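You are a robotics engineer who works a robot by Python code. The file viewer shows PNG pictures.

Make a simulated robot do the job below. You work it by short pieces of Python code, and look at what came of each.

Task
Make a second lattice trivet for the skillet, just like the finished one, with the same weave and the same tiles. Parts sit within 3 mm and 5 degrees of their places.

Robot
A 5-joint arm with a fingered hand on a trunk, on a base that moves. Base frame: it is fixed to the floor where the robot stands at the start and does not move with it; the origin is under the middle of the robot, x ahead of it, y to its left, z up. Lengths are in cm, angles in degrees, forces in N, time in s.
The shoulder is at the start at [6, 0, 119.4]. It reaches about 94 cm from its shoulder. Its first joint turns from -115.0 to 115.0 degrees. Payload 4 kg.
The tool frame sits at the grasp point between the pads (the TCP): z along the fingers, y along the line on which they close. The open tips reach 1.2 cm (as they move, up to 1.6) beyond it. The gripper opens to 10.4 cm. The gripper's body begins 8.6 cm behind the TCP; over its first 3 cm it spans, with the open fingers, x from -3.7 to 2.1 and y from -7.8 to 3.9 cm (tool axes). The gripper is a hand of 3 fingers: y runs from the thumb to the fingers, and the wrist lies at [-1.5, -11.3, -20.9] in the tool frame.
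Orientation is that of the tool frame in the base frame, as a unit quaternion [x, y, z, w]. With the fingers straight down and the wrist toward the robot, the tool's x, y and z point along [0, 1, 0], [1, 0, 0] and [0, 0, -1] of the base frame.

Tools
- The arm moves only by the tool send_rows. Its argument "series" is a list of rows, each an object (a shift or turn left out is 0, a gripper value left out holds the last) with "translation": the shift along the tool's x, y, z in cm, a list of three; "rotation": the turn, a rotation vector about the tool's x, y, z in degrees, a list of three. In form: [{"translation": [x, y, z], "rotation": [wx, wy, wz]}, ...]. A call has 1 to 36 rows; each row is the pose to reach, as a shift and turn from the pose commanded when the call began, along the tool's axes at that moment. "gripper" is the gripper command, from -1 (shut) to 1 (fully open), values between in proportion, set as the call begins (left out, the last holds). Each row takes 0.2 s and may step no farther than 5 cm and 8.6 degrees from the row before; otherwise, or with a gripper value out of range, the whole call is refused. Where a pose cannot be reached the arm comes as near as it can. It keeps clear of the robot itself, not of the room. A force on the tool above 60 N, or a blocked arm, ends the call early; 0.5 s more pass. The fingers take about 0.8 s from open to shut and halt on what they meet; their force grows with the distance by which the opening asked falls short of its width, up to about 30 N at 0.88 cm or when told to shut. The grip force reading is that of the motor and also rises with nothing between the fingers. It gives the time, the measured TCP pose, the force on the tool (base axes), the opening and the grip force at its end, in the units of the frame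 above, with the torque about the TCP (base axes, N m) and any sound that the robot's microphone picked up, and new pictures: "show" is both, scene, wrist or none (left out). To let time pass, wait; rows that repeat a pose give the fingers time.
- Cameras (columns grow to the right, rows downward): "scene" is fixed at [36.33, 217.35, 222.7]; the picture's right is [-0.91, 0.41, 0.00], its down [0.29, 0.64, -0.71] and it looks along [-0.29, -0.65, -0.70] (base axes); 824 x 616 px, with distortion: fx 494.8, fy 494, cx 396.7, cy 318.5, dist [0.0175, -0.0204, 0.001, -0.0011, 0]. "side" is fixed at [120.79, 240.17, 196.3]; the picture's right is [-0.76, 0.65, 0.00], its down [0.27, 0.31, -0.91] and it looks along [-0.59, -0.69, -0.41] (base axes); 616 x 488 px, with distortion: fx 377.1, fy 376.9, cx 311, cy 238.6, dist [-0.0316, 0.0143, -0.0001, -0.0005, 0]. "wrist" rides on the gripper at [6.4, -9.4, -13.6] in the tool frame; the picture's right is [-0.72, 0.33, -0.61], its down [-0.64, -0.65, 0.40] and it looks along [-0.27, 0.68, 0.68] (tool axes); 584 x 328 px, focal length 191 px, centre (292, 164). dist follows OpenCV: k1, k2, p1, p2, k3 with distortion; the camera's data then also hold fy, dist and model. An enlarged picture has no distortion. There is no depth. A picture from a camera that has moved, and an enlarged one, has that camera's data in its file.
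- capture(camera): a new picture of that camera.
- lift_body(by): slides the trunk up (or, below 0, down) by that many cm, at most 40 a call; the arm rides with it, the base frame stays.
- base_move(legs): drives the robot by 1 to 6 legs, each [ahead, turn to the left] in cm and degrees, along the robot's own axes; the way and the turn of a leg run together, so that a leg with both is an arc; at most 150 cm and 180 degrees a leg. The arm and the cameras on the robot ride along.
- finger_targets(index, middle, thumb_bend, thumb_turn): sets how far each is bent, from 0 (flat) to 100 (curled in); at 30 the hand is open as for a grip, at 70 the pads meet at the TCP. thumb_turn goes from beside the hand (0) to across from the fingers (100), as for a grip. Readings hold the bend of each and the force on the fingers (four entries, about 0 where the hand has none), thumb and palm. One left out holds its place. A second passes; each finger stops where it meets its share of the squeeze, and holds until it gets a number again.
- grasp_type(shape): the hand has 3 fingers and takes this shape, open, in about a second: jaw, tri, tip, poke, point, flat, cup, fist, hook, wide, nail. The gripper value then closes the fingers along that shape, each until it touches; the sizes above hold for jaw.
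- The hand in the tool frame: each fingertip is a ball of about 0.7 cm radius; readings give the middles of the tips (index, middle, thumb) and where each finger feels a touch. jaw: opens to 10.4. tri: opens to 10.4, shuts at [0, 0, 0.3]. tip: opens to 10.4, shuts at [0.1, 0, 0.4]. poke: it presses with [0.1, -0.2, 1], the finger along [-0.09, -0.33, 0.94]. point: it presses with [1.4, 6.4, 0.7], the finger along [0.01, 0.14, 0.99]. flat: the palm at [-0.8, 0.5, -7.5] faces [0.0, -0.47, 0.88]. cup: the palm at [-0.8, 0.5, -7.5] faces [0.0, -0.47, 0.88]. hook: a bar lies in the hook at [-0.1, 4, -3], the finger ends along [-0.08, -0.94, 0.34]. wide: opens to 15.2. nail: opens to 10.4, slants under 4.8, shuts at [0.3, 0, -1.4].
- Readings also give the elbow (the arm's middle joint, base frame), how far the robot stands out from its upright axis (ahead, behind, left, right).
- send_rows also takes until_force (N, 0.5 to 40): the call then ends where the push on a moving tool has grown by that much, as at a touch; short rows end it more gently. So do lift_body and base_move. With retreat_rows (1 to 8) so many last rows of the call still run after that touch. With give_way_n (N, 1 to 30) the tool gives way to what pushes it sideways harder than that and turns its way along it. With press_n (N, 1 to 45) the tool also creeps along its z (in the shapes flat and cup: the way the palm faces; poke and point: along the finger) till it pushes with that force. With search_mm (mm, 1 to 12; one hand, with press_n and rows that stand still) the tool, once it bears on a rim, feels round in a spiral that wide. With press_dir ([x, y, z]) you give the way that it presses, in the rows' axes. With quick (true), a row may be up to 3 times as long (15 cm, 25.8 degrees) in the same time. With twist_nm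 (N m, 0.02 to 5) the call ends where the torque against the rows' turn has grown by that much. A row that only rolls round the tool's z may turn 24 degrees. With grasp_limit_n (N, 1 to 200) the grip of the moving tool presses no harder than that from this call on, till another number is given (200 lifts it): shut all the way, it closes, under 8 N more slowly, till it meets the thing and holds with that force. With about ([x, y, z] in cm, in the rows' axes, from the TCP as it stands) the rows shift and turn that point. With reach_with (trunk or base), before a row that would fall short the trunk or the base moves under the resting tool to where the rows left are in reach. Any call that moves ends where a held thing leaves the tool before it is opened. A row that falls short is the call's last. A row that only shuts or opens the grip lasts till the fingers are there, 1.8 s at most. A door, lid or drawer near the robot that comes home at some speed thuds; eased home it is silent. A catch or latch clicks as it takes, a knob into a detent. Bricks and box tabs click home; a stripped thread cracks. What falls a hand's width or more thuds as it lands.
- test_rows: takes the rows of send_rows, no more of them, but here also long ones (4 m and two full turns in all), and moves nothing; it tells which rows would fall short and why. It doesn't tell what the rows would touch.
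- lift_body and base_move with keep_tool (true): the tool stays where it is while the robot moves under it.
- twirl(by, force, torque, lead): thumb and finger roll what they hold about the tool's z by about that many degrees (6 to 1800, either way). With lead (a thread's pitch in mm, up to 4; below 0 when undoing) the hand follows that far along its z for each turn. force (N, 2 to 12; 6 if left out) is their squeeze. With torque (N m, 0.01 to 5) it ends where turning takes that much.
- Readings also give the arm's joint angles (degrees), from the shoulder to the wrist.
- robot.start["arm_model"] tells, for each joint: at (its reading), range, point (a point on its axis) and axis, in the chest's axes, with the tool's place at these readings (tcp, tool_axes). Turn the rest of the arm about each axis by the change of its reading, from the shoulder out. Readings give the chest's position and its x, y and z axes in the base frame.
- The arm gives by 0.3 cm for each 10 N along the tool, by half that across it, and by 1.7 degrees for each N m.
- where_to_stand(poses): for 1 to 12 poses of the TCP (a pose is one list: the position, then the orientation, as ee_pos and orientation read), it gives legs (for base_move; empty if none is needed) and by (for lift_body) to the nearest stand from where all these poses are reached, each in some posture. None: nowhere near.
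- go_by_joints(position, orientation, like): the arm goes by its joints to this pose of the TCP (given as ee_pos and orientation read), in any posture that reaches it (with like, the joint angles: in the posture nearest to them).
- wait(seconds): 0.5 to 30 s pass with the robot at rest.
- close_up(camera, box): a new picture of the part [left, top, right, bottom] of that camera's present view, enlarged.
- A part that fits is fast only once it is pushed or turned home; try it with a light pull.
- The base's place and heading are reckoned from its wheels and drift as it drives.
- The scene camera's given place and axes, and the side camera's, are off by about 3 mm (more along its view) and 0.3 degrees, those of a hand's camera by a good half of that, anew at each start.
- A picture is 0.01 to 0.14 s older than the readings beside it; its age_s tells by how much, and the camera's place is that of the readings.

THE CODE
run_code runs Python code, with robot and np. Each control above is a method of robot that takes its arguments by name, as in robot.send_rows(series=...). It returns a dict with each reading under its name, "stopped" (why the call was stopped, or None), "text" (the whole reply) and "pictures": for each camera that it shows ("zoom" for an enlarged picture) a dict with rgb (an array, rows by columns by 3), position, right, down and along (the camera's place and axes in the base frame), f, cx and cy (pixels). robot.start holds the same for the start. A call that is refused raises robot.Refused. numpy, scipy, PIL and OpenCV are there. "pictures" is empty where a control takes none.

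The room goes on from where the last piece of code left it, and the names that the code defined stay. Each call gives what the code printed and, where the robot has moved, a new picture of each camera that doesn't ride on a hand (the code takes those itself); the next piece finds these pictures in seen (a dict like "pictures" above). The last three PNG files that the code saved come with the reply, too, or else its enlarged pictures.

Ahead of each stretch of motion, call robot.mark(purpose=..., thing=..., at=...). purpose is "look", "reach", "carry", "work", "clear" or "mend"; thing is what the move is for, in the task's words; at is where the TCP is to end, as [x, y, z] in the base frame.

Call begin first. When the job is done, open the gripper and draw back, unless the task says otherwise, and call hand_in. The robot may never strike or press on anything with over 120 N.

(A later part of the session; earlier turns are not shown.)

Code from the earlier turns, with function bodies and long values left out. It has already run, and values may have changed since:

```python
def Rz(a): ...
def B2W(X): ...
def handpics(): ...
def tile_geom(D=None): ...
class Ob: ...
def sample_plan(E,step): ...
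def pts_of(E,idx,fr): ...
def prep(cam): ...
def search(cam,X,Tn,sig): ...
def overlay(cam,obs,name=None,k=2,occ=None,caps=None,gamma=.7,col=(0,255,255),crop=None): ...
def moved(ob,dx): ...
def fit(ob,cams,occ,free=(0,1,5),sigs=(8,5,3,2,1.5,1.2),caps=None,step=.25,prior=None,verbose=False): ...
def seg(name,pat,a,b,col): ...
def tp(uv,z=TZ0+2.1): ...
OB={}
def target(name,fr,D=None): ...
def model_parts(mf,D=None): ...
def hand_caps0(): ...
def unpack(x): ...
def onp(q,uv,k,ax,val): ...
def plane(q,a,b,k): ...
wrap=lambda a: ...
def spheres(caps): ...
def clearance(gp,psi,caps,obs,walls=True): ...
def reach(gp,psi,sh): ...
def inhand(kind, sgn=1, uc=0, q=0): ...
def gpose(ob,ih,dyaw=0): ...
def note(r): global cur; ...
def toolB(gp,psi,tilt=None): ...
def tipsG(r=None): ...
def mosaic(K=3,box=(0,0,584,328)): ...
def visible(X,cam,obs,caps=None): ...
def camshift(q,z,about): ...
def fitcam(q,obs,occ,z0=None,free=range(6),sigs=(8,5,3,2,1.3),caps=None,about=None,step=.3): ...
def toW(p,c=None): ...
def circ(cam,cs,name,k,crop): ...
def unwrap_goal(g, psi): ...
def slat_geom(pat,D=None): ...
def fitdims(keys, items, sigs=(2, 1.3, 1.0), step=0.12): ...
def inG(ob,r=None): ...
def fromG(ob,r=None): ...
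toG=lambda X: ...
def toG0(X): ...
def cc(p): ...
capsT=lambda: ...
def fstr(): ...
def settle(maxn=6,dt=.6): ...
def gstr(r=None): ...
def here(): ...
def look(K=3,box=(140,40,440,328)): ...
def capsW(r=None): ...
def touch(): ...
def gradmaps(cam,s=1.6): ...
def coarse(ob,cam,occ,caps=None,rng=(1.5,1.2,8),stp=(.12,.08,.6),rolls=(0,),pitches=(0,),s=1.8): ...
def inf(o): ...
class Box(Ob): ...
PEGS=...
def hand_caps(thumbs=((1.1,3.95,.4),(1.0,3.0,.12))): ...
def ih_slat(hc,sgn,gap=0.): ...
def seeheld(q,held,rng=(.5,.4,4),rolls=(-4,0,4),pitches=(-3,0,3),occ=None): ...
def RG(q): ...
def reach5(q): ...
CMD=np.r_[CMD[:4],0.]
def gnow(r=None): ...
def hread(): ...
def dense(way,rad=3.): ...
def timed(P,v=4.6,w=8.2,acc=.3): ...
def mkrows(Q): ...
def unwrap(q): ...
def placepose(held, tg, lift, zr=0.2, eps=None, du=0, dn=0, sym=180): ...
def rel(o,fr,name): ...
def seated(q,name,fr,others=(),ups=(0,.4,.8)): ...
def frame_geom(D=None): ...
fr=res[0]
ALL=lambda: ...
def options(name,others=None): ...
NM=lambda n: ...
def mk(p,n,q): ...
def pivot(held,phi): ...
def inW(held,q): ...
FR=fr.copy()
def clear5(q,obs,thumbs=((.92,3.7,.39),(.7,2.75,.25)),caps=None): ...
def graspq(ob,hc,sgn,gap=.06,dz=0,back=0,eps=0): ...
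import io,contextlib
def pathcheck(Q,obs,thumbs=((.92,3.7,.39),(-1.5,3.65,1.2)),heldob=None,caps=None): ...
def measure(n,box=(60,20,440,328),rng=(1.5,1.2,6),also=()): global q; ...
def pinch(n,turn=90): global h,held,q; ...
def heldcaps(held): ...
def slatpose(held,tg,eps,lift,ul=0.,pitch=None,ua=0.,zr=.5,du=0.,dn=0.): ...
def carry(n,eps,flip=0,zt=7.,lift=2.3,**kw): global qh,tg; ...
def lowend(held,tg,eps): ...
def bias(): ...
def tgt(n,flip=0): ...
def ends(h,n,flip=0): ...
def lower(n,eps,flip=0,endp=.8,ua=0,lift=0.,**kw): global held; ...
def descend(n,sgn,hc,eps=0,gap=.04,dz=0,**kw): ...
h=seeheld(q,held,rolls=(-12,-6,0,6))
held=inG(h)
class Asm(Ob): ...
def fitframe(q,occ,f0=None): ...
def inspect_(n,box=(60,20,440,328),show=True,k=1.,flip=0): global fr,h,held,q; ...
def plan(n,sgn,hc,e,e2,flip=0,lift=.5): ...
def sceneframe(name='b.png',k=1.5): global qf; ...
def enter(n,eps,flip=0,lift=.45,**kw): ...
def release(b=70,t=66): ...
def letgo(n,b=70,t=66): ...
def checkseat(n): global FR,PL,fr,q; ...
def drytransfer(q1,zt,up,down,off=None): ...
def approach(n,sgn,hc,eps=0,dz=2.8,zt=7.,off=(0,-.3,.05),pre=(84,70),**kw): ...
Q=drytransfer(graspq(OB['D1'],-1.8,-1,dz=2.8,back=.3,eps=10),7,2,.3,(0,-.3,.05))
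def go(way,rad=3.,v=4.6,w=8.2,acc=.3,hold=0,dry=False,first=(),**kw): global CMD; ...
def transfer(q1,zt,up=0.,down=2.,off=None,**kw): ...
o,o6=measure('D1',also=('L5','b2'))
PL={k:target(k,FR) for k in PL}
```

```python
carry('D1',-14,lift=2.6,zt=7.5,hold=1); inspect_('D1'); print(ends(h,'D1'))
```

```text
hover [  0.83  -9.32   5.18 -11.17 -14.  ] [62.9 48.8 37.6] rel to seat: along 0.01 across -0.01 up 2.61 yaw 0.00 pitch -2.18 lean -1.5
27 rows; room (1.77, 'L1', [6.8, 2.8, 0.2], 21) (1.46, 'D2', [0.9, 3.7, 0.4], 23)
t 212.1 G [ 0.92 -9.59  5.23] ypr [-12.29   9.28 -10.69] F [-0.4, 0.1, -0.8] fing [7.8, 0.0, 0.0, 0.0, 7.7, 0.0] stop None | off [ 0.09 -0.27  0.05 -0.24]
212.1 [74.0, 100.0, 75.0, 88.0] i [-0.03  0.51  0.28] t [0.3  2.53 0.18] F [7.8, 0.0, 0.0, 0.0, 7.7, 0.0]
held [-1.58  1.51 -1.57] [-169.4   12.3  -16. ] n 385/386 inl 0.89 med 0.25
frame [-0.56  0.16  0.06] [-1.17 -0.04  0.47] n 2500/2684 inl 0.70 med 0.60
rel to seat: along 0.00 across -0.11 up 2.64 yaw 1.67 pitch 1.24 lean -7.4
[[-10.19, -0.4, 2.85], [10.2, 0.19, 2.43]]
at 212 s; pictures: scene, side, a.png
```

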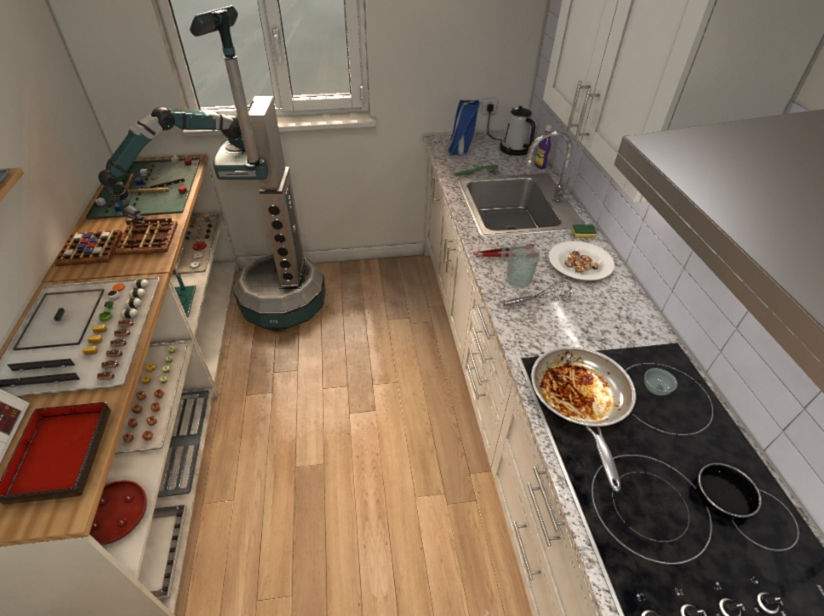

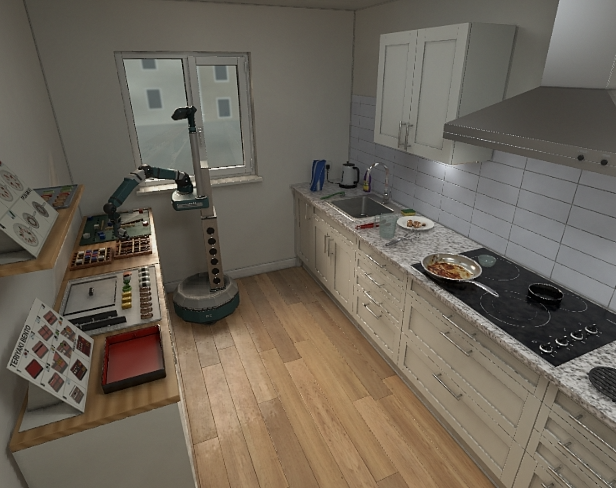

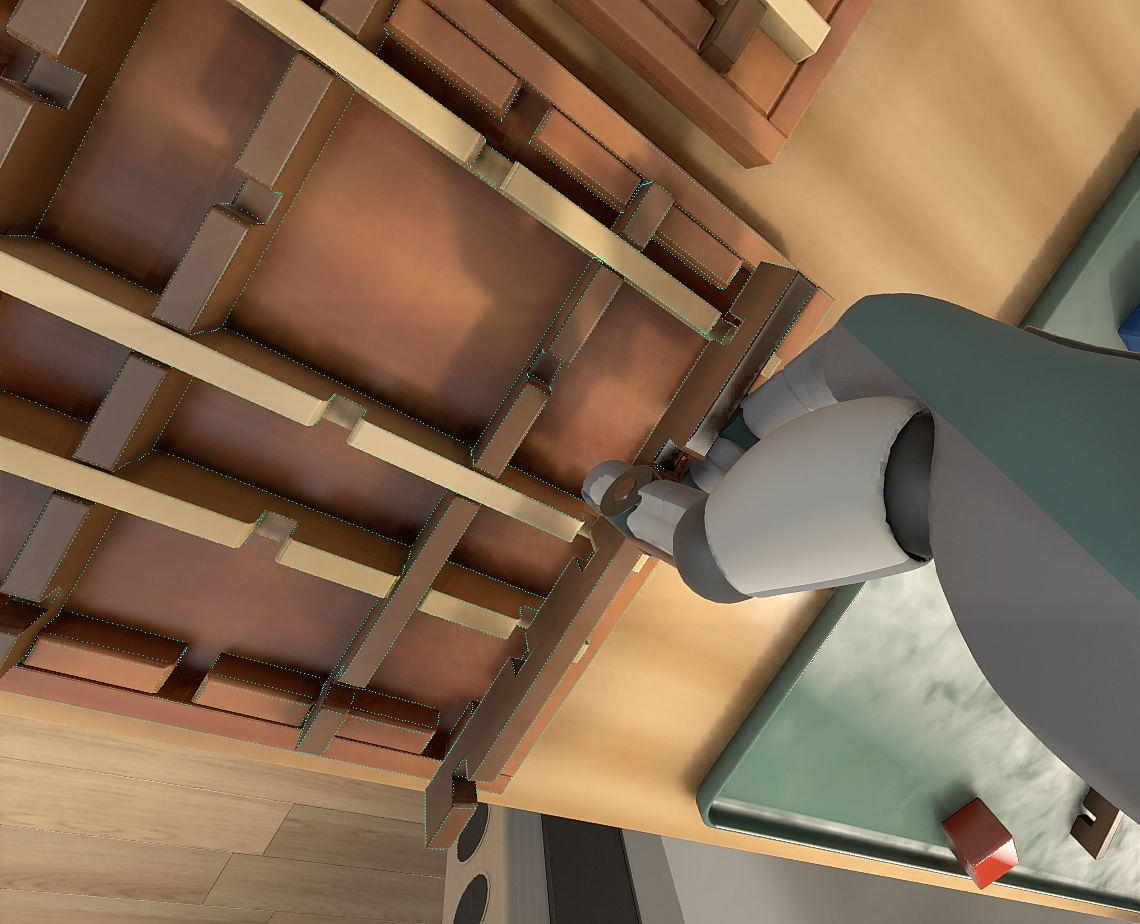

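```python
tg=tgt('D1')
for e in (-17,-19):
  for l in (.7,.4):
    qq,oo,_=slatpose(held,tg,e,l); print(e,l,np.round(reach5(qq),1),rel(oo,fr,'D1'),clear5(qq,[fr]+[target(k,fr) for k in PL],[tipsG()[2],(-.4,3.7,.7)]))
```

```text
-17 0.7 [64.1 50.5 37.6] rel to seat: along 0.00 across -0.04 up 0.73 yaw 0.01 pitch -0.85 lean -5.2 [(0.38, 'frame', [1.5, 0.8, 0.4]), (0.44, 'L1', [4.8, 1.0, 2.0]), (0.52, 'D2', [-0.4, 3.7, 0.7])]
-17 0.4 [64.2 50.5 37.6] rel to seat: along 0.00 across -0.04 up 0.43 yaw 0.01 pitch -0.85 lean -5.2 [(0.1, 'frame', [1.5, 0.8, 0.4]), (0.18, 'L1', [5.1, 1.0, 2.3]), (0.52, 'D2', [-0.4, 3.7, 0.7])]
-19 0.7 [65.  50.4 37.6] rel to seat: along 0.01 across -0.03 up 0.73 yaw 0.02 pitch -2.42 lean -3.9 [(0.26, 'L1', [4.8, 1.0, 2.0]), (0.31, 'frame', [1.5, 0.8, 0.4]), (0.5, 'D2', [-0.4, 3.7, 0.7])]
-19 0.4 [65.  50.4 37.6] rel to seat: along 0.01 across -0.03 up 0.43 yaw 0.02 pitch -2.42 lean -3.9 [(-0.01, 'L1', [5.1, 1.0, 2.3]), (0.04, 'frame', [1.5, 0.8, 0.4]), (0.5, 'D2', [-0.4, 3.7, 0.7])]
at 212 s; pictures: none, as the robot has not moved
```

```python
def lower2(n,eps,lift,flip=0,ul=0,pitch=None,**kw):
    tg=tgt(n,flip); now=(tg.R.T@(h.t+h.R@[ul,0,0]-tg.t))[2]
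    q1,o1,_=slatpose(held,tg,eps,now-.08,ul=ul,zr=.55,dn=bias()*.6); q2,o2,_=slatpose(held,tg,eps,lift,ul=ul,zr=.55,dn=bias()*.6)
    print(rel(o2,fr,n),'room',clear5(q2,[fr]+[target(k,fr) for k in PL],[tipsG()[2]]))
    mk('carry',n,q2); go([q1,q2],rad=.05,v=.35,w=1.5,hold=1,until_force=2.5,**kw); print(fstr()); inspect_(n); print('ends',ends(h,n,flip))
enter('D1',-18,lift=.75)
e=ends(h,'D1')
if min(e[0][2],e[1][2])<.95 and not cur['stopped']: lower2('D1',-18,.48,grasp_limit_n=5)
```

```text
rel to seat: along 0.02 across 0.02 up 1.08 yaw 0.01 pitch -1.64 lean -4.6 [64.5 50.4 37.5]
t 214.4 G [ 0.9  -9.54  3.63] ypr [-14.26  11.39 -13.96] F [0.6, 1.2, 0.8] fing [7.3, 0.1, 0.0, 0.0, 7.9, 0.0] stop None | off [ 0.06 -0.14  0.02  0.03]
214.4 [74.0, 100.0, 75.0, 88.0] i [-0.03  0.51  0.28] t [0.3  2.53 0.18] F [7.3, 0.1, 0.0, 0.0, 7.9, 0.0]
held [-1.55  1.5  -1.58] [-169.7   12.4  -16.2] n 370/370 inl 0.89 med 0.34
frame [-0.48  0.11  0.07] [-1.36 -0.04  0.16] n 2282/2456 inl 0.69 med 0.69
rel to seat: along 0.05 across 0.00 up 1.01 yaw -0.10 pitch -1.57 lean -4.7
ends [[-10.14, 0.02, 0.72], [10.25, -0.01, 1.3]]
rel to seat: along 0.01 across -0.02 up 0.51 yaw 0.00 pitch -1.59 lean -4.7 room [(0.15, 'frame', [1.5, 0.8, 0.4]), (0.18, 'L1', [5.1, 1.0, 2.3]), (0.71, 'L3', [-0.0, 0.6, 0.5])]
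t 216.2 G [ 1.06 -9.41  3.15] ypr [-14.24  11.3  -14.02] F [-0.2, -0.9, 1.1] fing [7.4, 0.1, 0.1, 0.0, 5.6, 0.0] stop stopped in row 6: the force on the tool changed by as much as was asked; the commanded pose now lies on the row's line, as far along as the tool got | off [ 0.    0.    0.   -0.01]
216.2 [74.0, 100.0, 75.0, 87.0] i [-0.12  0.5   0.33] t [0.04 2.62 0.14] F [7.4, 0.1, 0.1, 0.0, 5.6, 0.0]
held [-1.58  1.46 -1.55] [-169.7   12.3  -14. ] n 330/337 inl 0.89 med 0.30
frame [-0.3   0.02  0.06] [-1.38  0.03  0.17] n 2255/2439 inl 0.73 med 0.68
rel to seat: along 0.05 across -0.05 up 0.61 yaw -0.09 pitch -1.67 lean -2.6
ends [[-10.15, -0.04, 0.32], [10.25, -0.07, 0.9]]
at 216 s; pictures: scene, side, a.png
```

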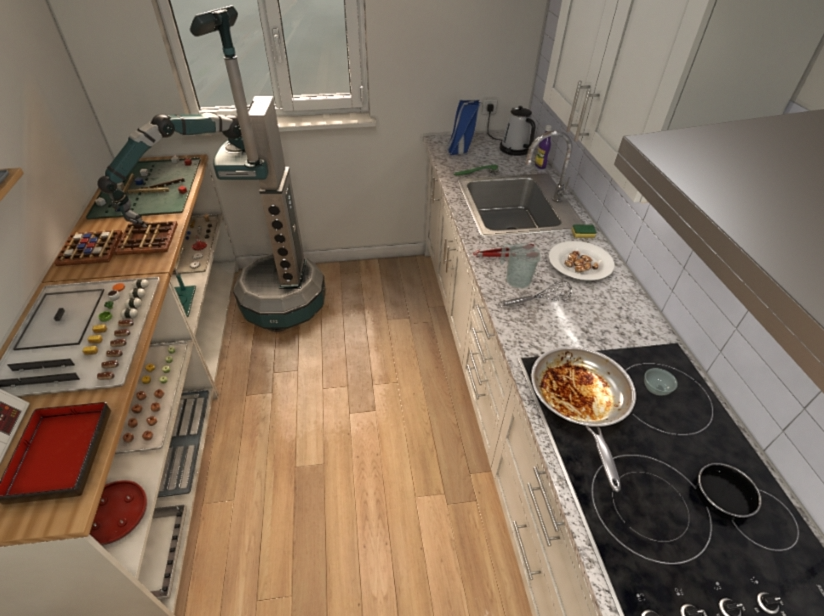

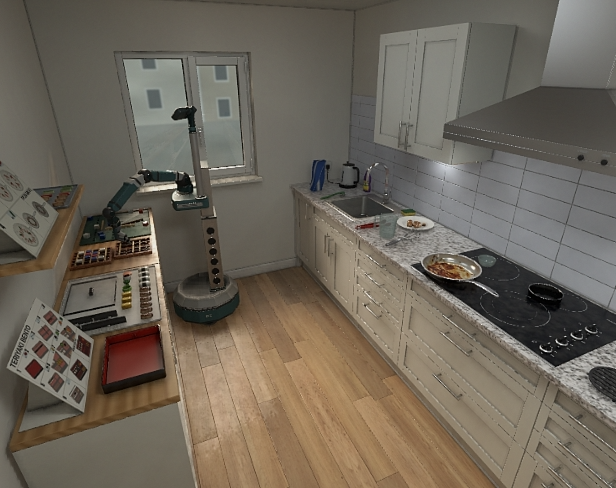

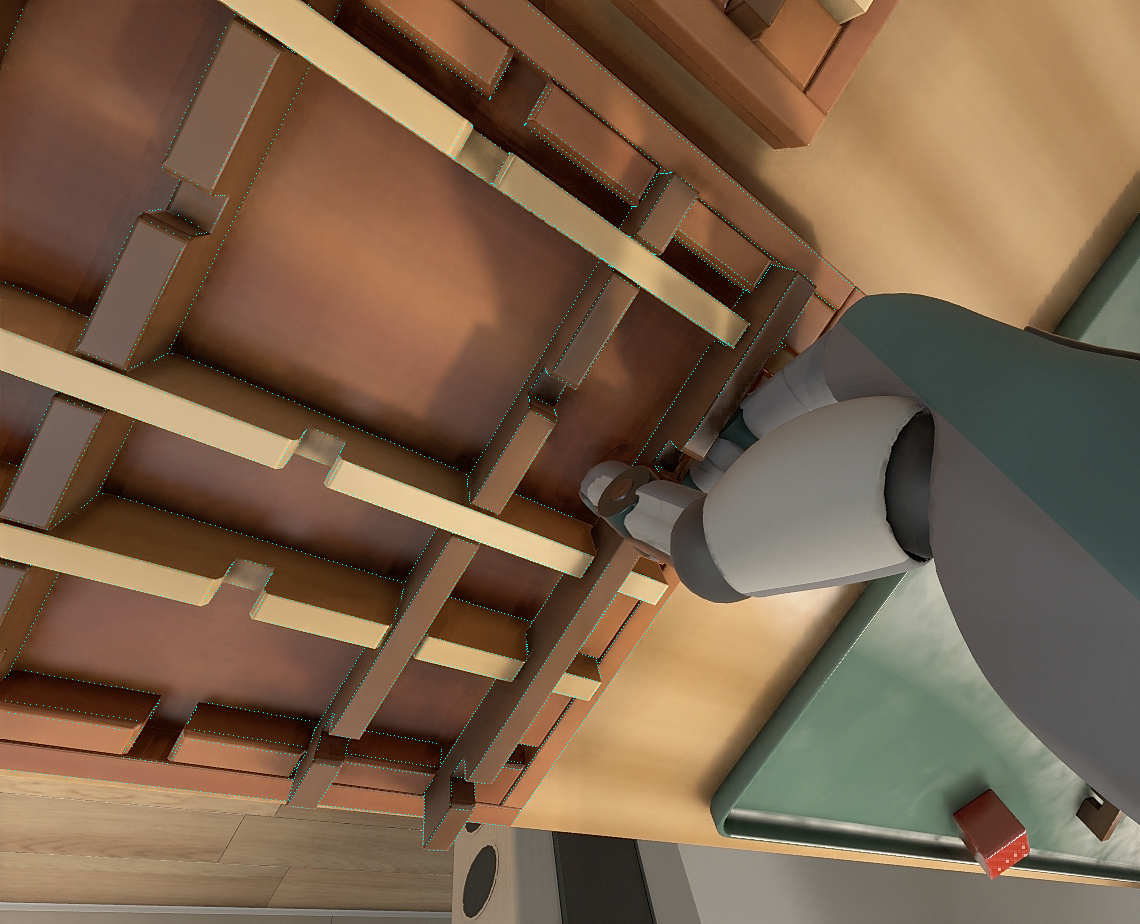

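```python
print(touch())
d=np.array([.18,-.09,-.01]); CMD[:3]-=d; fr.t-=d
ok=letgo('D1',72,73); print(ok)
oth=[o for k,o in OB.items() if k!='L2']+PEGS
for sgn,fl,e2 in ((-1,0,-12),(-1,180,12),(1,0,12),(1,180,-12)):
    for hc in (-2.5,-1.8,-1.2,-.5,2.1,2.8,3.5):
        plan('L2',sgn,hc,0,e2,flip=fl,lift=.7)
```

```text
[array([-0.12,  0.96,  0.49]), None, array([0.36, 1.75, 0.79])]
217.5 [74.0, 100.0, 72.0, 75.0] i [-0.04  0.51  0.47] t [-0.29  3.78  0.62] F [1.0, 0.0, 0.0, 0.0, 0.0, 0.0] [array([ 1.81,  0.58, -0.35]), None, None]
rel to seat: along 0.00 across 0.06 up 0.54 yaw -0.24 pitch -1.06 lean 5.4 n 336/336 inl 0.94 med 0.18 frame [-0.47  0.15  0.07] -1.35
False
L2 -1 -2.5 0 [ 59.5  89.6 -10.4] (0.56, 'peg', [0.9, 4.1, 0.3]) | -12 [ 63.2 146.8  45.3][88.9  8.8 -3.8][(-0.34, 'D2', [0.9, 2.7, 0.1]), (1.64, 'frame', [0.9, 2.7, 0.1])]
L2 -1 -1.8 0 [59.3 90.3 -9.7] (0.54, 'b3', [3.4, -1.2, 1.5]) | -12 [ 63.8 147.3  45.7][88.9  8.8 -3.8][(0.16, 'D2', [0.9, 2.7, 0.1]), (1.54, 'frame', [0.9, 2.7, 0.1])]
L2 -1 -1.2 0 [59.2 90.9 -9.1] (0.23, 'b3', [3.4, -1.2, 1.5]) | -12 [ 64.2 147.7  46.1][88.9  8.9 -3.9][(0.61, 'D2', [2.2, 0.8, 0.7]), (1.45, 'frame', [0.9, 2.7, 0.1])]
L2 -1 -0.5 0 [59.1 91.6 -8.4] (0.05, 'b3', [3.4, -1.2, 1.5]) | -12 [ 64.7 148.2  46.6][88.9  8.9 -4. ][(0.84, 'D2', [2.9, 0.9, 0.9]), (1.34, 'frame', [0.9, 2.7, 0.1])]
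L2 -1 2.1 0 [58.8 94.1 -5.9] (-0.8, 'w2', [0.9, 4.1, 0.3]) | -12 [ 66.7 149.8  48.2][88.9  9.2 -4.2][(0.3, 'D4', [-0.0, 0.6, 0.5]), (0.93, 'frame', [0.9, 2.7, 0.1])]
L2 -1 2.8 0 [58.8 94.8 -5.2] (-0.77, 'w2', [0.9, 4.1, 0.3]) | -12 [ 67.3 150.2  48.6][88.9  9.2 -4.3][(-0.41, 'D4', [-0.0, 0.6, 0.5]), (0.82, 'frame', [0.9, 2.7, 0.1])]
L2 -1 3.5 0 [58.7 95.5 -4.5] (-0.67, 'w2', [0.9, 4.1, 0.3]) | -12 [ 67.8 150.6  49.1][88.9  9.3 -4.4][(-0.74, 'D4', [-0.0, 0.6, 0.5]), (0.7, 'frame', [0.9, 2.7, 0.1])]
L2 -1 -2.5 0 [ 59.5  89.6 -10.4] (0.56, 'peg', [0.9, 4.1, 0.3]) | 12 [ 66.  -31.6  46.8][-91.1   9.   -4. ][(-0.32, 'D4', [0.9, 2.7, 0.1]), (1.66, 'frame', [0.9, 2.7, 0.1])]
L2 -1 -1.8 0 [59.3 90.3 -9.7] (0.54, 'b3', [3.4, -1.2, 1.5]) | 12 [ 65.5 -32.   46.4][-91.1   8.9  -3.9][(0.16, 'D4', [0.9, 2.7, 0.1]), (1.54, 'frame', [0.9, 2.7, 0.1])]
L2 -1 -1.2 0 [59.2 90.9 -9.1] (0.23, 'b3', [3.4, -1.2, 1.5]) | 12 [ 65.1 -32.4  46.1][-91.1   8.9  -3.9][(0.61, 'D4', [2.2, 0.8, 0.7]), (1.45, 'frame', [0.9, 2.7, 0.1])]
L2 -1 -0.5 0 [59.1 91.6 -8.4] (0.05, 'b3', [3.4, -1.2, 1.5]) | 12 [ 64.5 -32.7  45.7][-91.1   8.8  -3.8][(0.83, 'D4', [2.9, 0.9, 0.9]), (1.34, 'frame', [0.9, 2.7, 0.1])]
L2 -1 2.1 0 [58.8 94.1 -5.9] (-0.8, 'w2', [0.9, 4.1, 0.3]) | 12 [ 62.7 -34.3  44.2][-91.1   8.6  -3.6][(0.32, 'D2', [-0.0, 0.6, 0.5]), (0.93, 'frame', [0.9, 2.7, 0.1])]
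L2 -1 2.8 0 [58.8 94.8 -5.2] (-0.77, 'w2', [0.9, 4.1, 0.3]) | 12 [ 62.2 -34.7  43.7][-91.1   8.5  -3.5][(-0.39, 'D2', [-0.0, 0.6, 0.5]), (0.83, 'frame', [0.9, 2.7, 0.1])]
L2 -1 3.5 0 [58.7 95.5 -4.5] (-0.67, 'w2', [0.9, 4.1, 0.3]) | 12 [ 61.7 -35.1  43.3][-91.1   8.5  -3.5][(-0.74, 'D2', [-0.0, 0.6, 0.5]), (0.72, 'frame', [0.9, 2.7, 0.1])]
L2 1 -2.5 0 [ 66.1 -79.8   0.2] (0.41, 'w2', [-0.0, 0.6, 0.5]) | 12 [ 66.  -31.6  46.8][88.9 -9.   4. ][(-0.32, 'D4', [0.9, 2.7, 0.1]), (1.66, 'frame', [0.9, 2.7, 0.1])]
L2 1 -1.8 0 [ 66.1 -80.4  -0.4] (0.31, 'w2', [-0.0, 0.6, 0.5]) | 12 [ 65.5 -32.   46.4][88.9 -8.9  3.9][(0.16, 'D4', [0.9, 2.7, 0.1]), (1.54, 'frame', [0.9, 2.7, 0.1])]
L2 1 -1.2 0 [ 66.1 -80.9  -0.9] (0.03, 'w2', [2.9, -1.2, 2.1]) | 12 [ 65.1 -32.4  46.1][88.9 -8.9  3.9][(0.61, 'D4', [2.2, 0.8, 0.7]), (1.45, 'frame', [0.9, 2.7, 0.1])]
L2 1 -0.5 0 [ 66.1 -81.5  -1.5] (-0.55, 'w2', [3.4, -1.2, 1.5]) | 12 [ 64.5 -32.7  45.7][88.9 -8.8  3.8][(0.83, 'D4', [2.9, 0.9, 0.9]), (1.34, 'frame', [0.9, 2.7, 0.1])]
L2 1 2.1 0 [ 66.3 -83.8  -3.8] (-0.9, 'w2', [3.4, -1.2, 1.5]) | 12 [ 62.7 -34.3  44.2][88.9 -8.6  3.6][(0.32, 'D2', [-0.0, 0.6, 0.5]), (0.93, 'frame', [0.9, 2.7, 0.1])]
L2 1 2.8 0 [ 66.3 -84.4  -4.4] (-0.9, 'w2', [3.4, -1.2, 1.5]) | 12 [ 62.2 -34.7  43.7][88.9 -8.5  3.5][(-0.39, 'D2', [-0.0, 0.6, 0.5]), (0.83, 'frame', [0.9, 2.7, 0.1])]
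L2 1 3.5 0 [ 66.4 -85.1  -5.1] (-0.46, 'w2', [3.7, -1.2, 1.7]) | 12 [ 61.7 -35.1  43.3][88.9 -8.5  3.5][(-0.74, 'D2', [-0.0, 0.6, 0.5]), (0.72, 'frame', [0.9, 2.7, 0.1])]
L2 1 -2.5 0 [ 66.1 -79.8   0.2] (0.41, 'w2', [-0.0, 0.6, 0.5]) | -12 [ 63.2 146.8  45.3][-91.1  -8.8   3.8][(-0.34, 'D2', [0.9, 2.7, 0.1]), (1.64, 'frame', [0.9, 2.7, 0.1])]
L2 1 -1.8 0 [ 66.1 -80.4  -0.4] (0.31, 'w2', [-0.0, 0.6, 0.5]) | -12 [ 63.8 147.3  45.7][-91.1  -8.8   3.8][(0.16, 'D2', [0.9, 2.7, 0.1]), (1.54, 'frame', [0.9, 2.7, 0.1])]
L2 1 -1.2 0 [ 66.1 -80.9  -0.9] (0.03, 'w2', [2.9, -1.2, 2.1]) | -12 [ 64.2 147.7  46.1][-91.1  -8.9   3.9][(0.61, 'D2', [2.2, 0.8, 0.7]), (1.45, 'frame', [0.9, 2.7, 0.1])]
L2 1 -0.5 0 [ 66.1 -81.5  -1.5] (-0.55, 'w2', [3.4, -1.2, 1.5]) | -12 [ 64.7 148.2  46.6][-91.1  -8.9   4. ][(0.84, 'D2', [2.9, 0.9, 0.9]), (1.34, 'frame', [0.9, 2.7, 0.1])]
L2 1 2.1 0 [ 66.3 -83.8  -3.8] (-0.9, 'w2', [3.4, -1.2, 1.5]) | -12 [ 66.7 149.8  48.2][-91.1  -9.2   4.2][(0.3, 'D4', [-0.0, 0.6, 0.5]), (0.93, 'frame', [0.9, 2.7, 0.1])]
L2 1 2.8 0 [ 66.3 -84.4  -4.4] (-0.9, 'w2', [3.4, -1.2, 1.5]) | -12 [ 67.3 150.2  48.6][-91.1  -9.2   4.3][(-0.41, 'D4', [-0.0, 0.6, 0.5]), (0.82, 'frame', [0.9, 2.7, 0.1])]
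L2 1 3.5 0 [ 66.4 -85.1  -5.1] (-0.46, 'w2', [3.7, -1.2, 1.7]) | -12 [ 67.8 150.6  49.1][-91.1  -9.3   4.4][(-0.74, 'D4', [-0.0, 0.6, 0.5]), (0.7, 'frame', [0.9, 2.7, 0.1])]
at 217 s; pictures: scene, side, b.png
```

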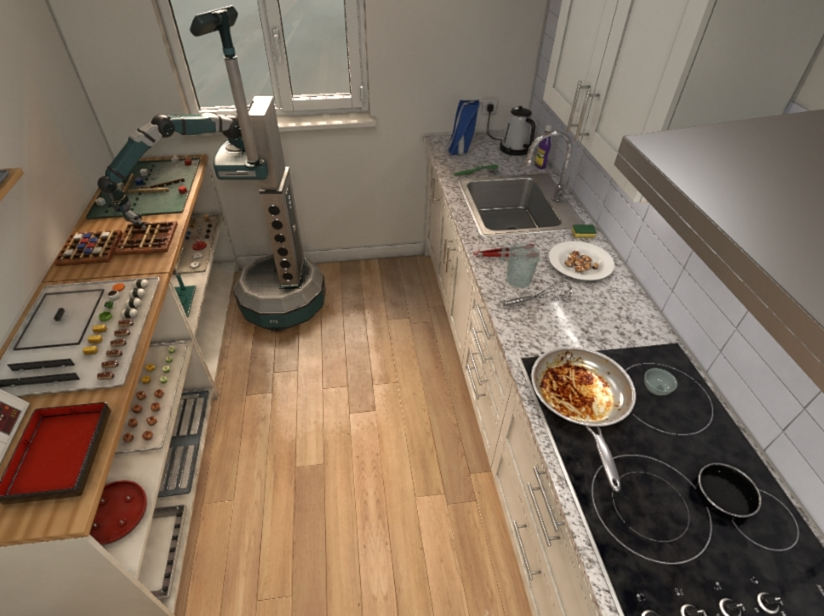

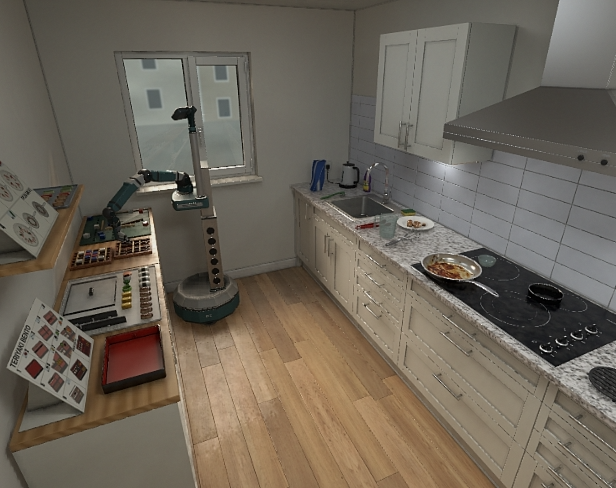

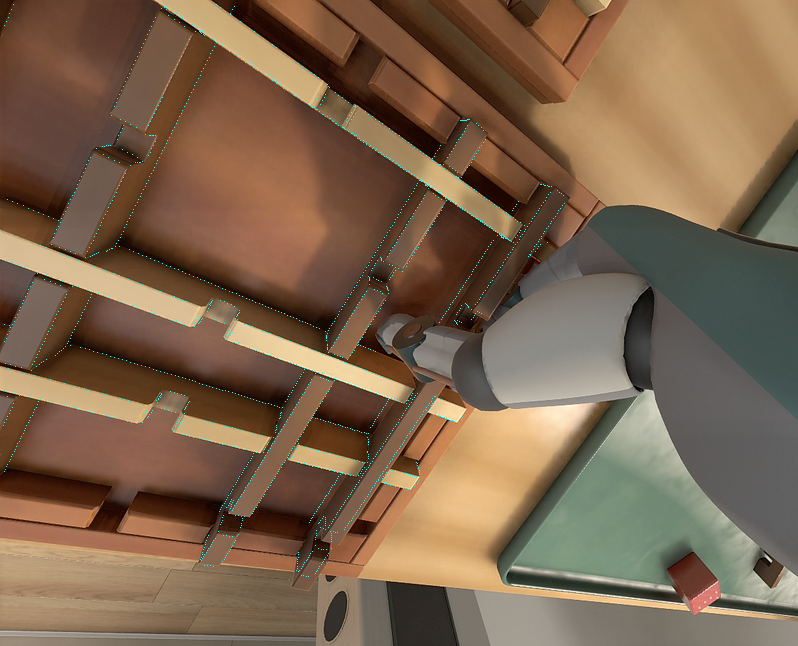

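```python
def ease(n,off=(0,-.35,.15)):
    c=CMD.copy(); c[:3]+=Rz(CMD[3])@np.array(off,float); go([c],v=.5,hold=1); print(fstr(),touch()); return checkseat(n)
print(ease('D1'))
```

```text
t 218.8 G [ 0.95 -9.87  3.44] ypr [-14.26  11.39 -13.96] F [0.1, -0.3, -0.9] fing [0.1, 0.1, 0.0, 0.0, 0.1, 0.0] stop None | off [ 0.14 -0.21  0.13 -0.01]
218.8 [75.0, 100.0, 75.0, 77.0] i [-0.04  0.51  0.47] t [-0.05  4.    0.66] F [0.1, 0.1, 0.0, 0.0, 0.1, 0.0] None
rel to seat: along -0.02 across 0.04 up 0.03 yaw -0.13 pitch -0.19 lean 2.5 n 354/354 inl 0.90 med 0.25 frame [-0.54  0.17  0.05] -1.33
True
at 219 s; pictures: scene, side, b.png
```

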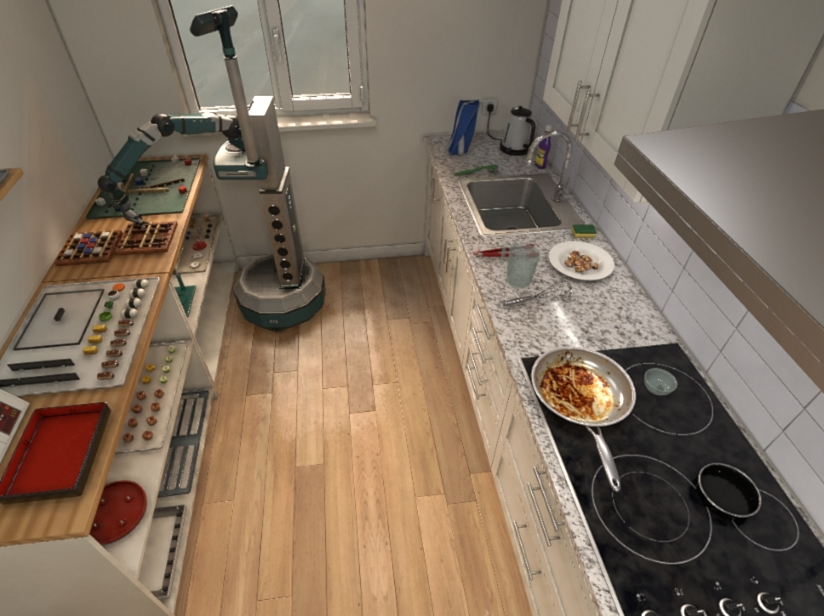

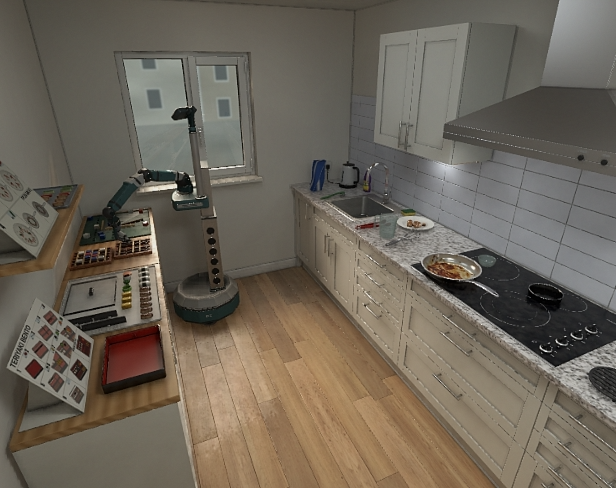

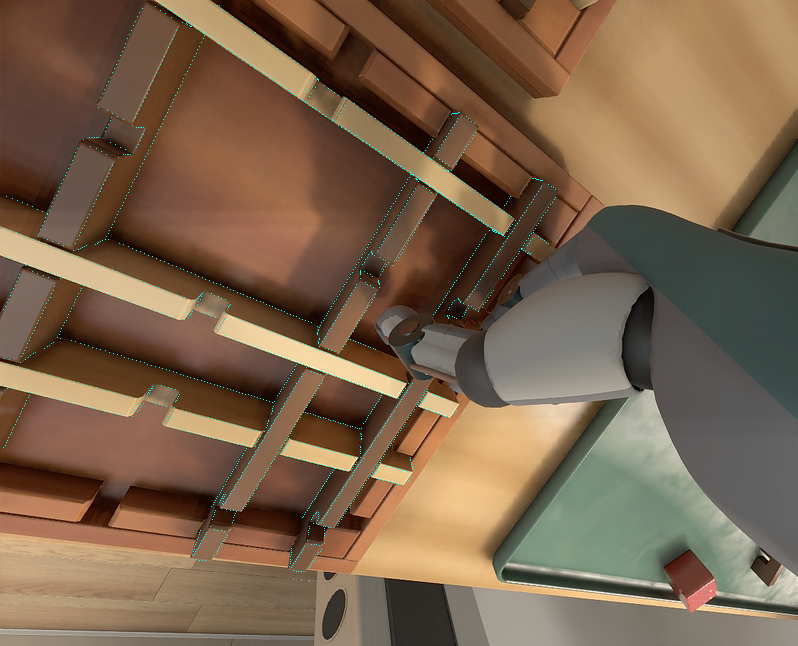

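```python
plan('L2',-1,-1.3,-6,-11,lift=.3)
approach('L2',-1,-1.3,eps=-6,off=None,pre=(84,71))
o,o6=measure('L2',also=('b3','w2','w3'))
```

```text
L2 -1 -1.3 -6 [61.6 90.8 -9.2] (0.4, 'b3', [3.4, -1.2, 1.5]) | -11 [ 63.7 147.8  46.1][88.8  9.1 -4.6][(0.2, 'D2', [2.2, 0.8, 0.7]), (1.07, 'frame', [0.9, 2.7, 0.1])]
16 rows, least room (1.48, 'w2', [-1.5, 3.6, 1.2], 10)
t 222.5 G [ 18.57 -52.79   4.5 ] ypr [-99.79   0.14  -5.97] F [-0.6, 0.4, 0.8] fing [0.0, 0.0, 0.0, 0.1, 0.0, 0.0] stop None | off [-0.01 -0.28  0.    0.23]
222.5 [75.0, 100.0, 75.0, 77.0] i [-0.04  0.51  0.47] t [-0.05  4.    0.66] F [0.0, 0.0, 0.0, 0.1, 0.0, 0.0]
223.4 [75.0, 100.0, 86.0, 77.0] i [-0.04  0.51  0.47] t [1.15 3.94 0.28] F [0.1, 0.0, 0.0, 0.0, 0.0, 0.1]
was [ 20.71 -51.57   0.3 ] 89.8 now [ 20.58 -51.43   0.3 ] 89.39 n 410/411 inl 0.96 med 0.37 | free z [ 20.61 -51.44   0.4 ] 89.39 n 410/411 inl 0.98 med 0.38
b3 [ 0.04 -0.04  0.  ] 0.5 n 13/13 inl 1.00 med 0.17
w2 [-0.08  0.16  0.  ] 1.1 n 123/123 inl 0.78 med 0.48
w3 [-0.25  0.04  0.  ] -1.6 n 54/54 inl 0.98 med 0.15
at 223 s; pictures: scene, side, a.png
```

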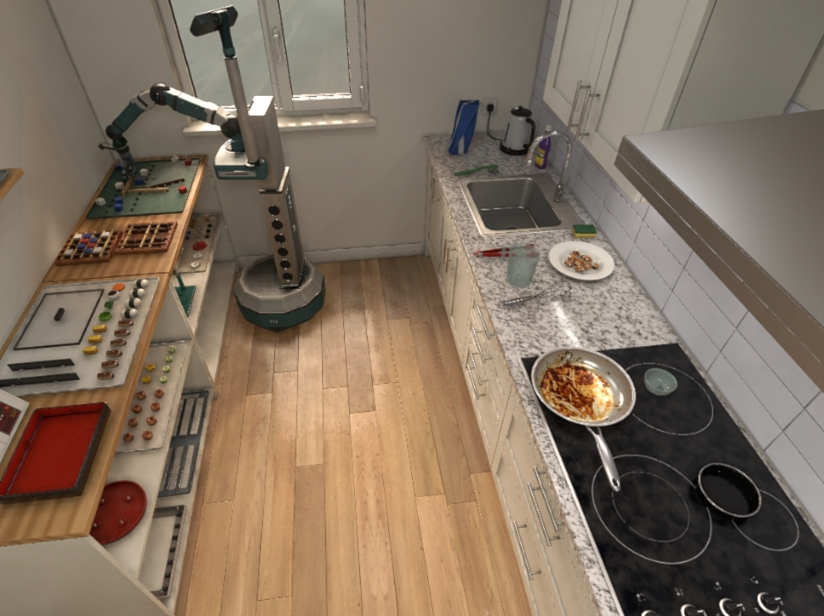

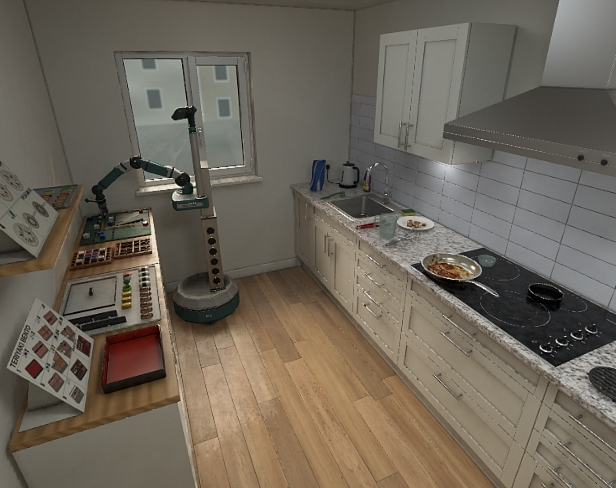

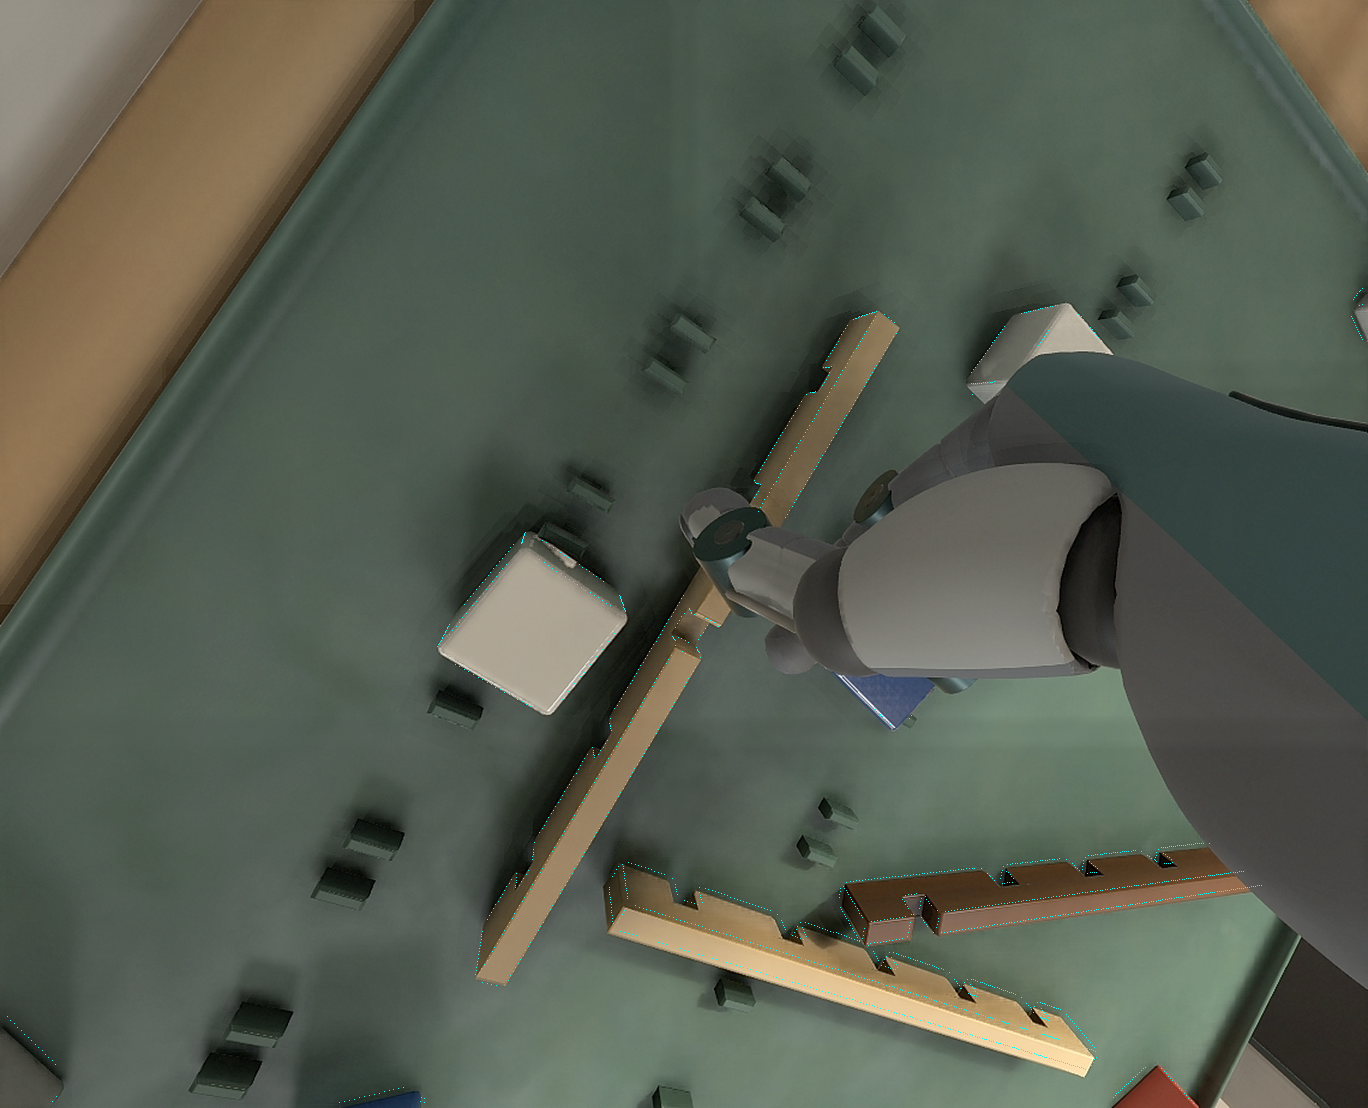

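```python
OB['L2']=o6
def descend(n,sgn,hc,eps=0,gap=0.,dz=0,back=.1,**kw):
    qa=unwrap(graspq(OB[n],hc,sgn,gap,dz=1.8,back=back,eps=eps)); qc=unwrap(graspq(OB[n],hc,sgn,gap,dz=dz,eps=eps))
    print('room',clear5(qc,[o for k,o in OB.items() if k!=n]+PEGS,[tipsG()[2],(.9,2.7,.2)]))
    mk('reach',n,qc); go([qa,qc],rad=.6,v=.8,hold=1,**kw); print(fstr())
    return -.1<tipsG()[2][0]<2 and max(cur['finger forces'])<.5 and not cur['stopped']
if descend('L2',-1,-1.3,eps=-6,gap=-.03,back=.05,grasp_limit_n=7) and .6<tipsG()[2][0]<1.7: pinch('L2')
```

```text
room [(0.28, 'b3', [3.4, -1.2, 1.5]), (1.32, 'peg', [1.1, 3.9, 0.3]), (1.5, 'peg', [1.1, 3.9, 0.3])]
t 225.3 G [ 18.92 -52.54   1.92] ypr [-100.25   -0.     -5.98] F [-0.5, 0.4, 0.5] fing [0.1, 0.0, 0.0, 0.0, 0.1, 0.0] stop None | off [ 0.07 -0.1   0.12  0.17]
225.3 [75.0, 100.0, 86.0, 77.0] i [-0.04  0.51  0.47] t [1.15 3.88 0.18] F [0.1, 0.0, 0.0, 0.0, 0.1, 0.0]
226.6 [74.0, 100.0, 84.0, 89.0] i [-0.04  0.51  0.47] t [0.63 2.65 0.  ] F [8.0, 0.0, 0.0, 0.0, 8.0, 0.1] [array([-0.2 ,  0.97,  0.53]), None, array([0.72, 1.94, 0.67])]
held [-1.27  1.53 -1.29] [-169.5    1.1  -12.7] n 387/395 inl 0.89 med 0.26
at 227 s; pictures: scene, side, a.png
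```

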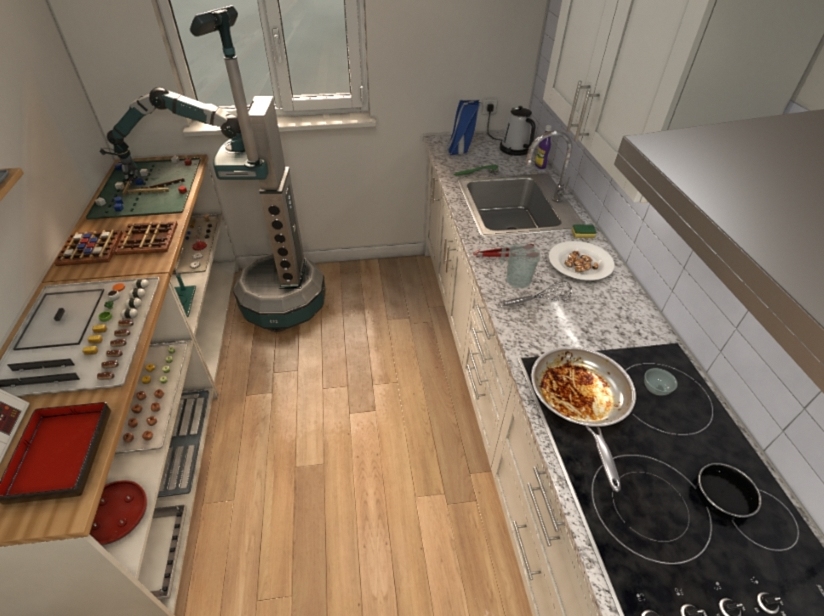

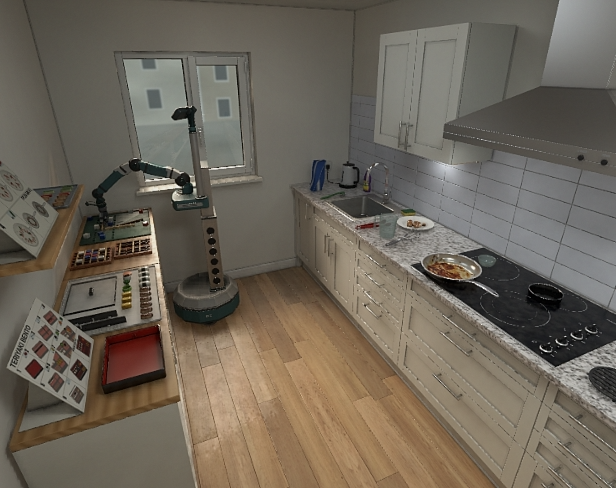

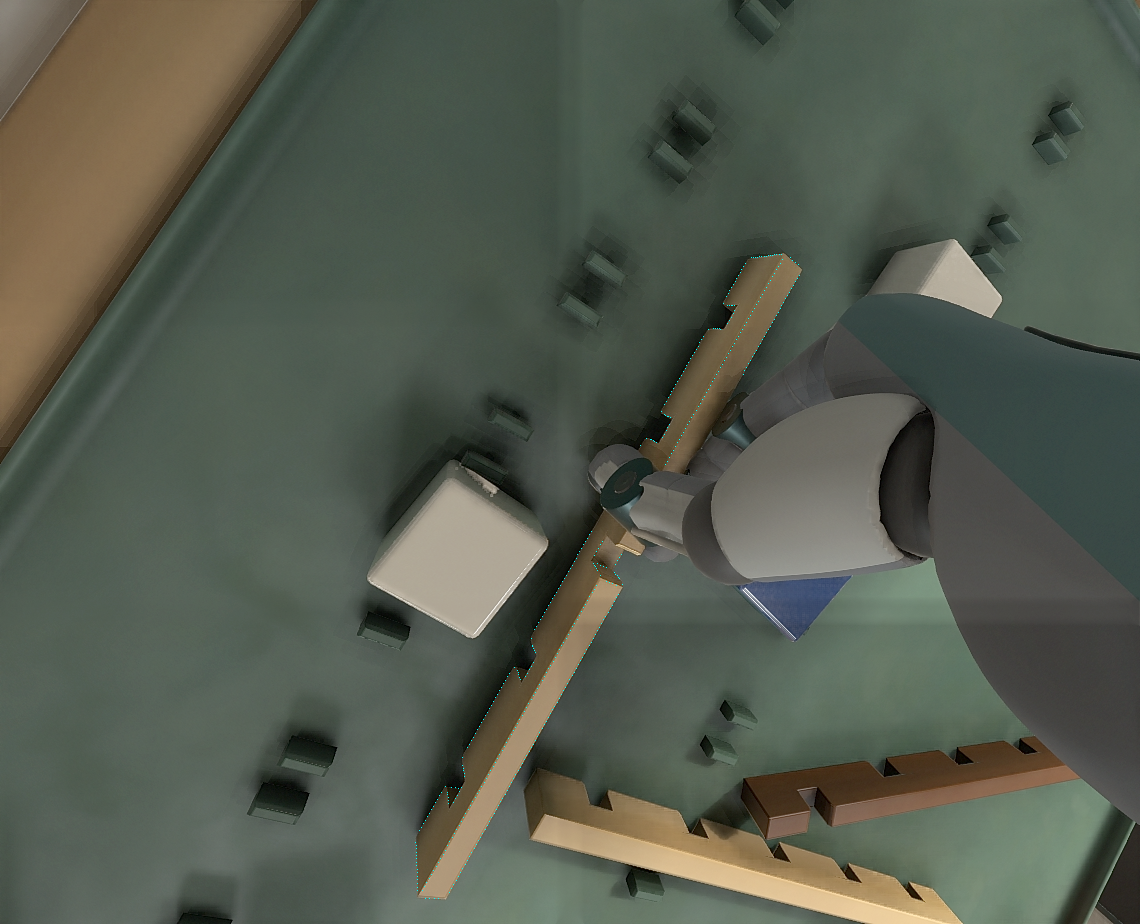

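```python
carry('L2',-10.5,lift=3.75,zt=8,hold=1); inspect_('L2'); print(ends(h,'L2'))
```

```text
hover [   1.93   -0.68    6.53 -102.36  -10.5 ] [ 63.4 148.5  46.1] rel to seat: along -0.03 across -0.05 up 3.79 yaw -0.00 pitch 8.89 lean -5.6
18 rows; room (1.3, 'D5', [-10.9, -0.3, -1.1], 12) (2.97, 'D2', [0.9, 3.7, 0.4], 14)
t 230.7 G [ 2.   -0.98  6.48] ypr [-101.95   -8.8    -5.56] F [-0.4, -0.6, -0.3] fing [8.4, 0.1, 0.0, 0.0, 8.4, 0.0] stop None | off [ 0.07 -0.3  -0.05 -0.02]
230.7 [75.0, 100.0, 79.0, 89.0] i [-0.04  0.51  0.47] t [0.39 2.61 0.12] F [8.4, 0.1, 0.0, 0.0, 8.4, 0.0]
held [-1.32  1.5  -1.25] [-169.3    0.8  -12.8] n 385/392 inl 0.97 med 0.33
frame [-0.58  0.07  0.1 ] [-1.34 -0.11  0.09] n 3264/3429 inl 0.76 med 0.52
rel to seat: along 0.14 across -0.08 up 3.84 yaw 0.28 pitch 8.60 lean -5.7
[[-9.94, -0.13, 5.38], [10.22, -0.03, 2.3]]
at 231 s; pictures: scene, side, a.png
```

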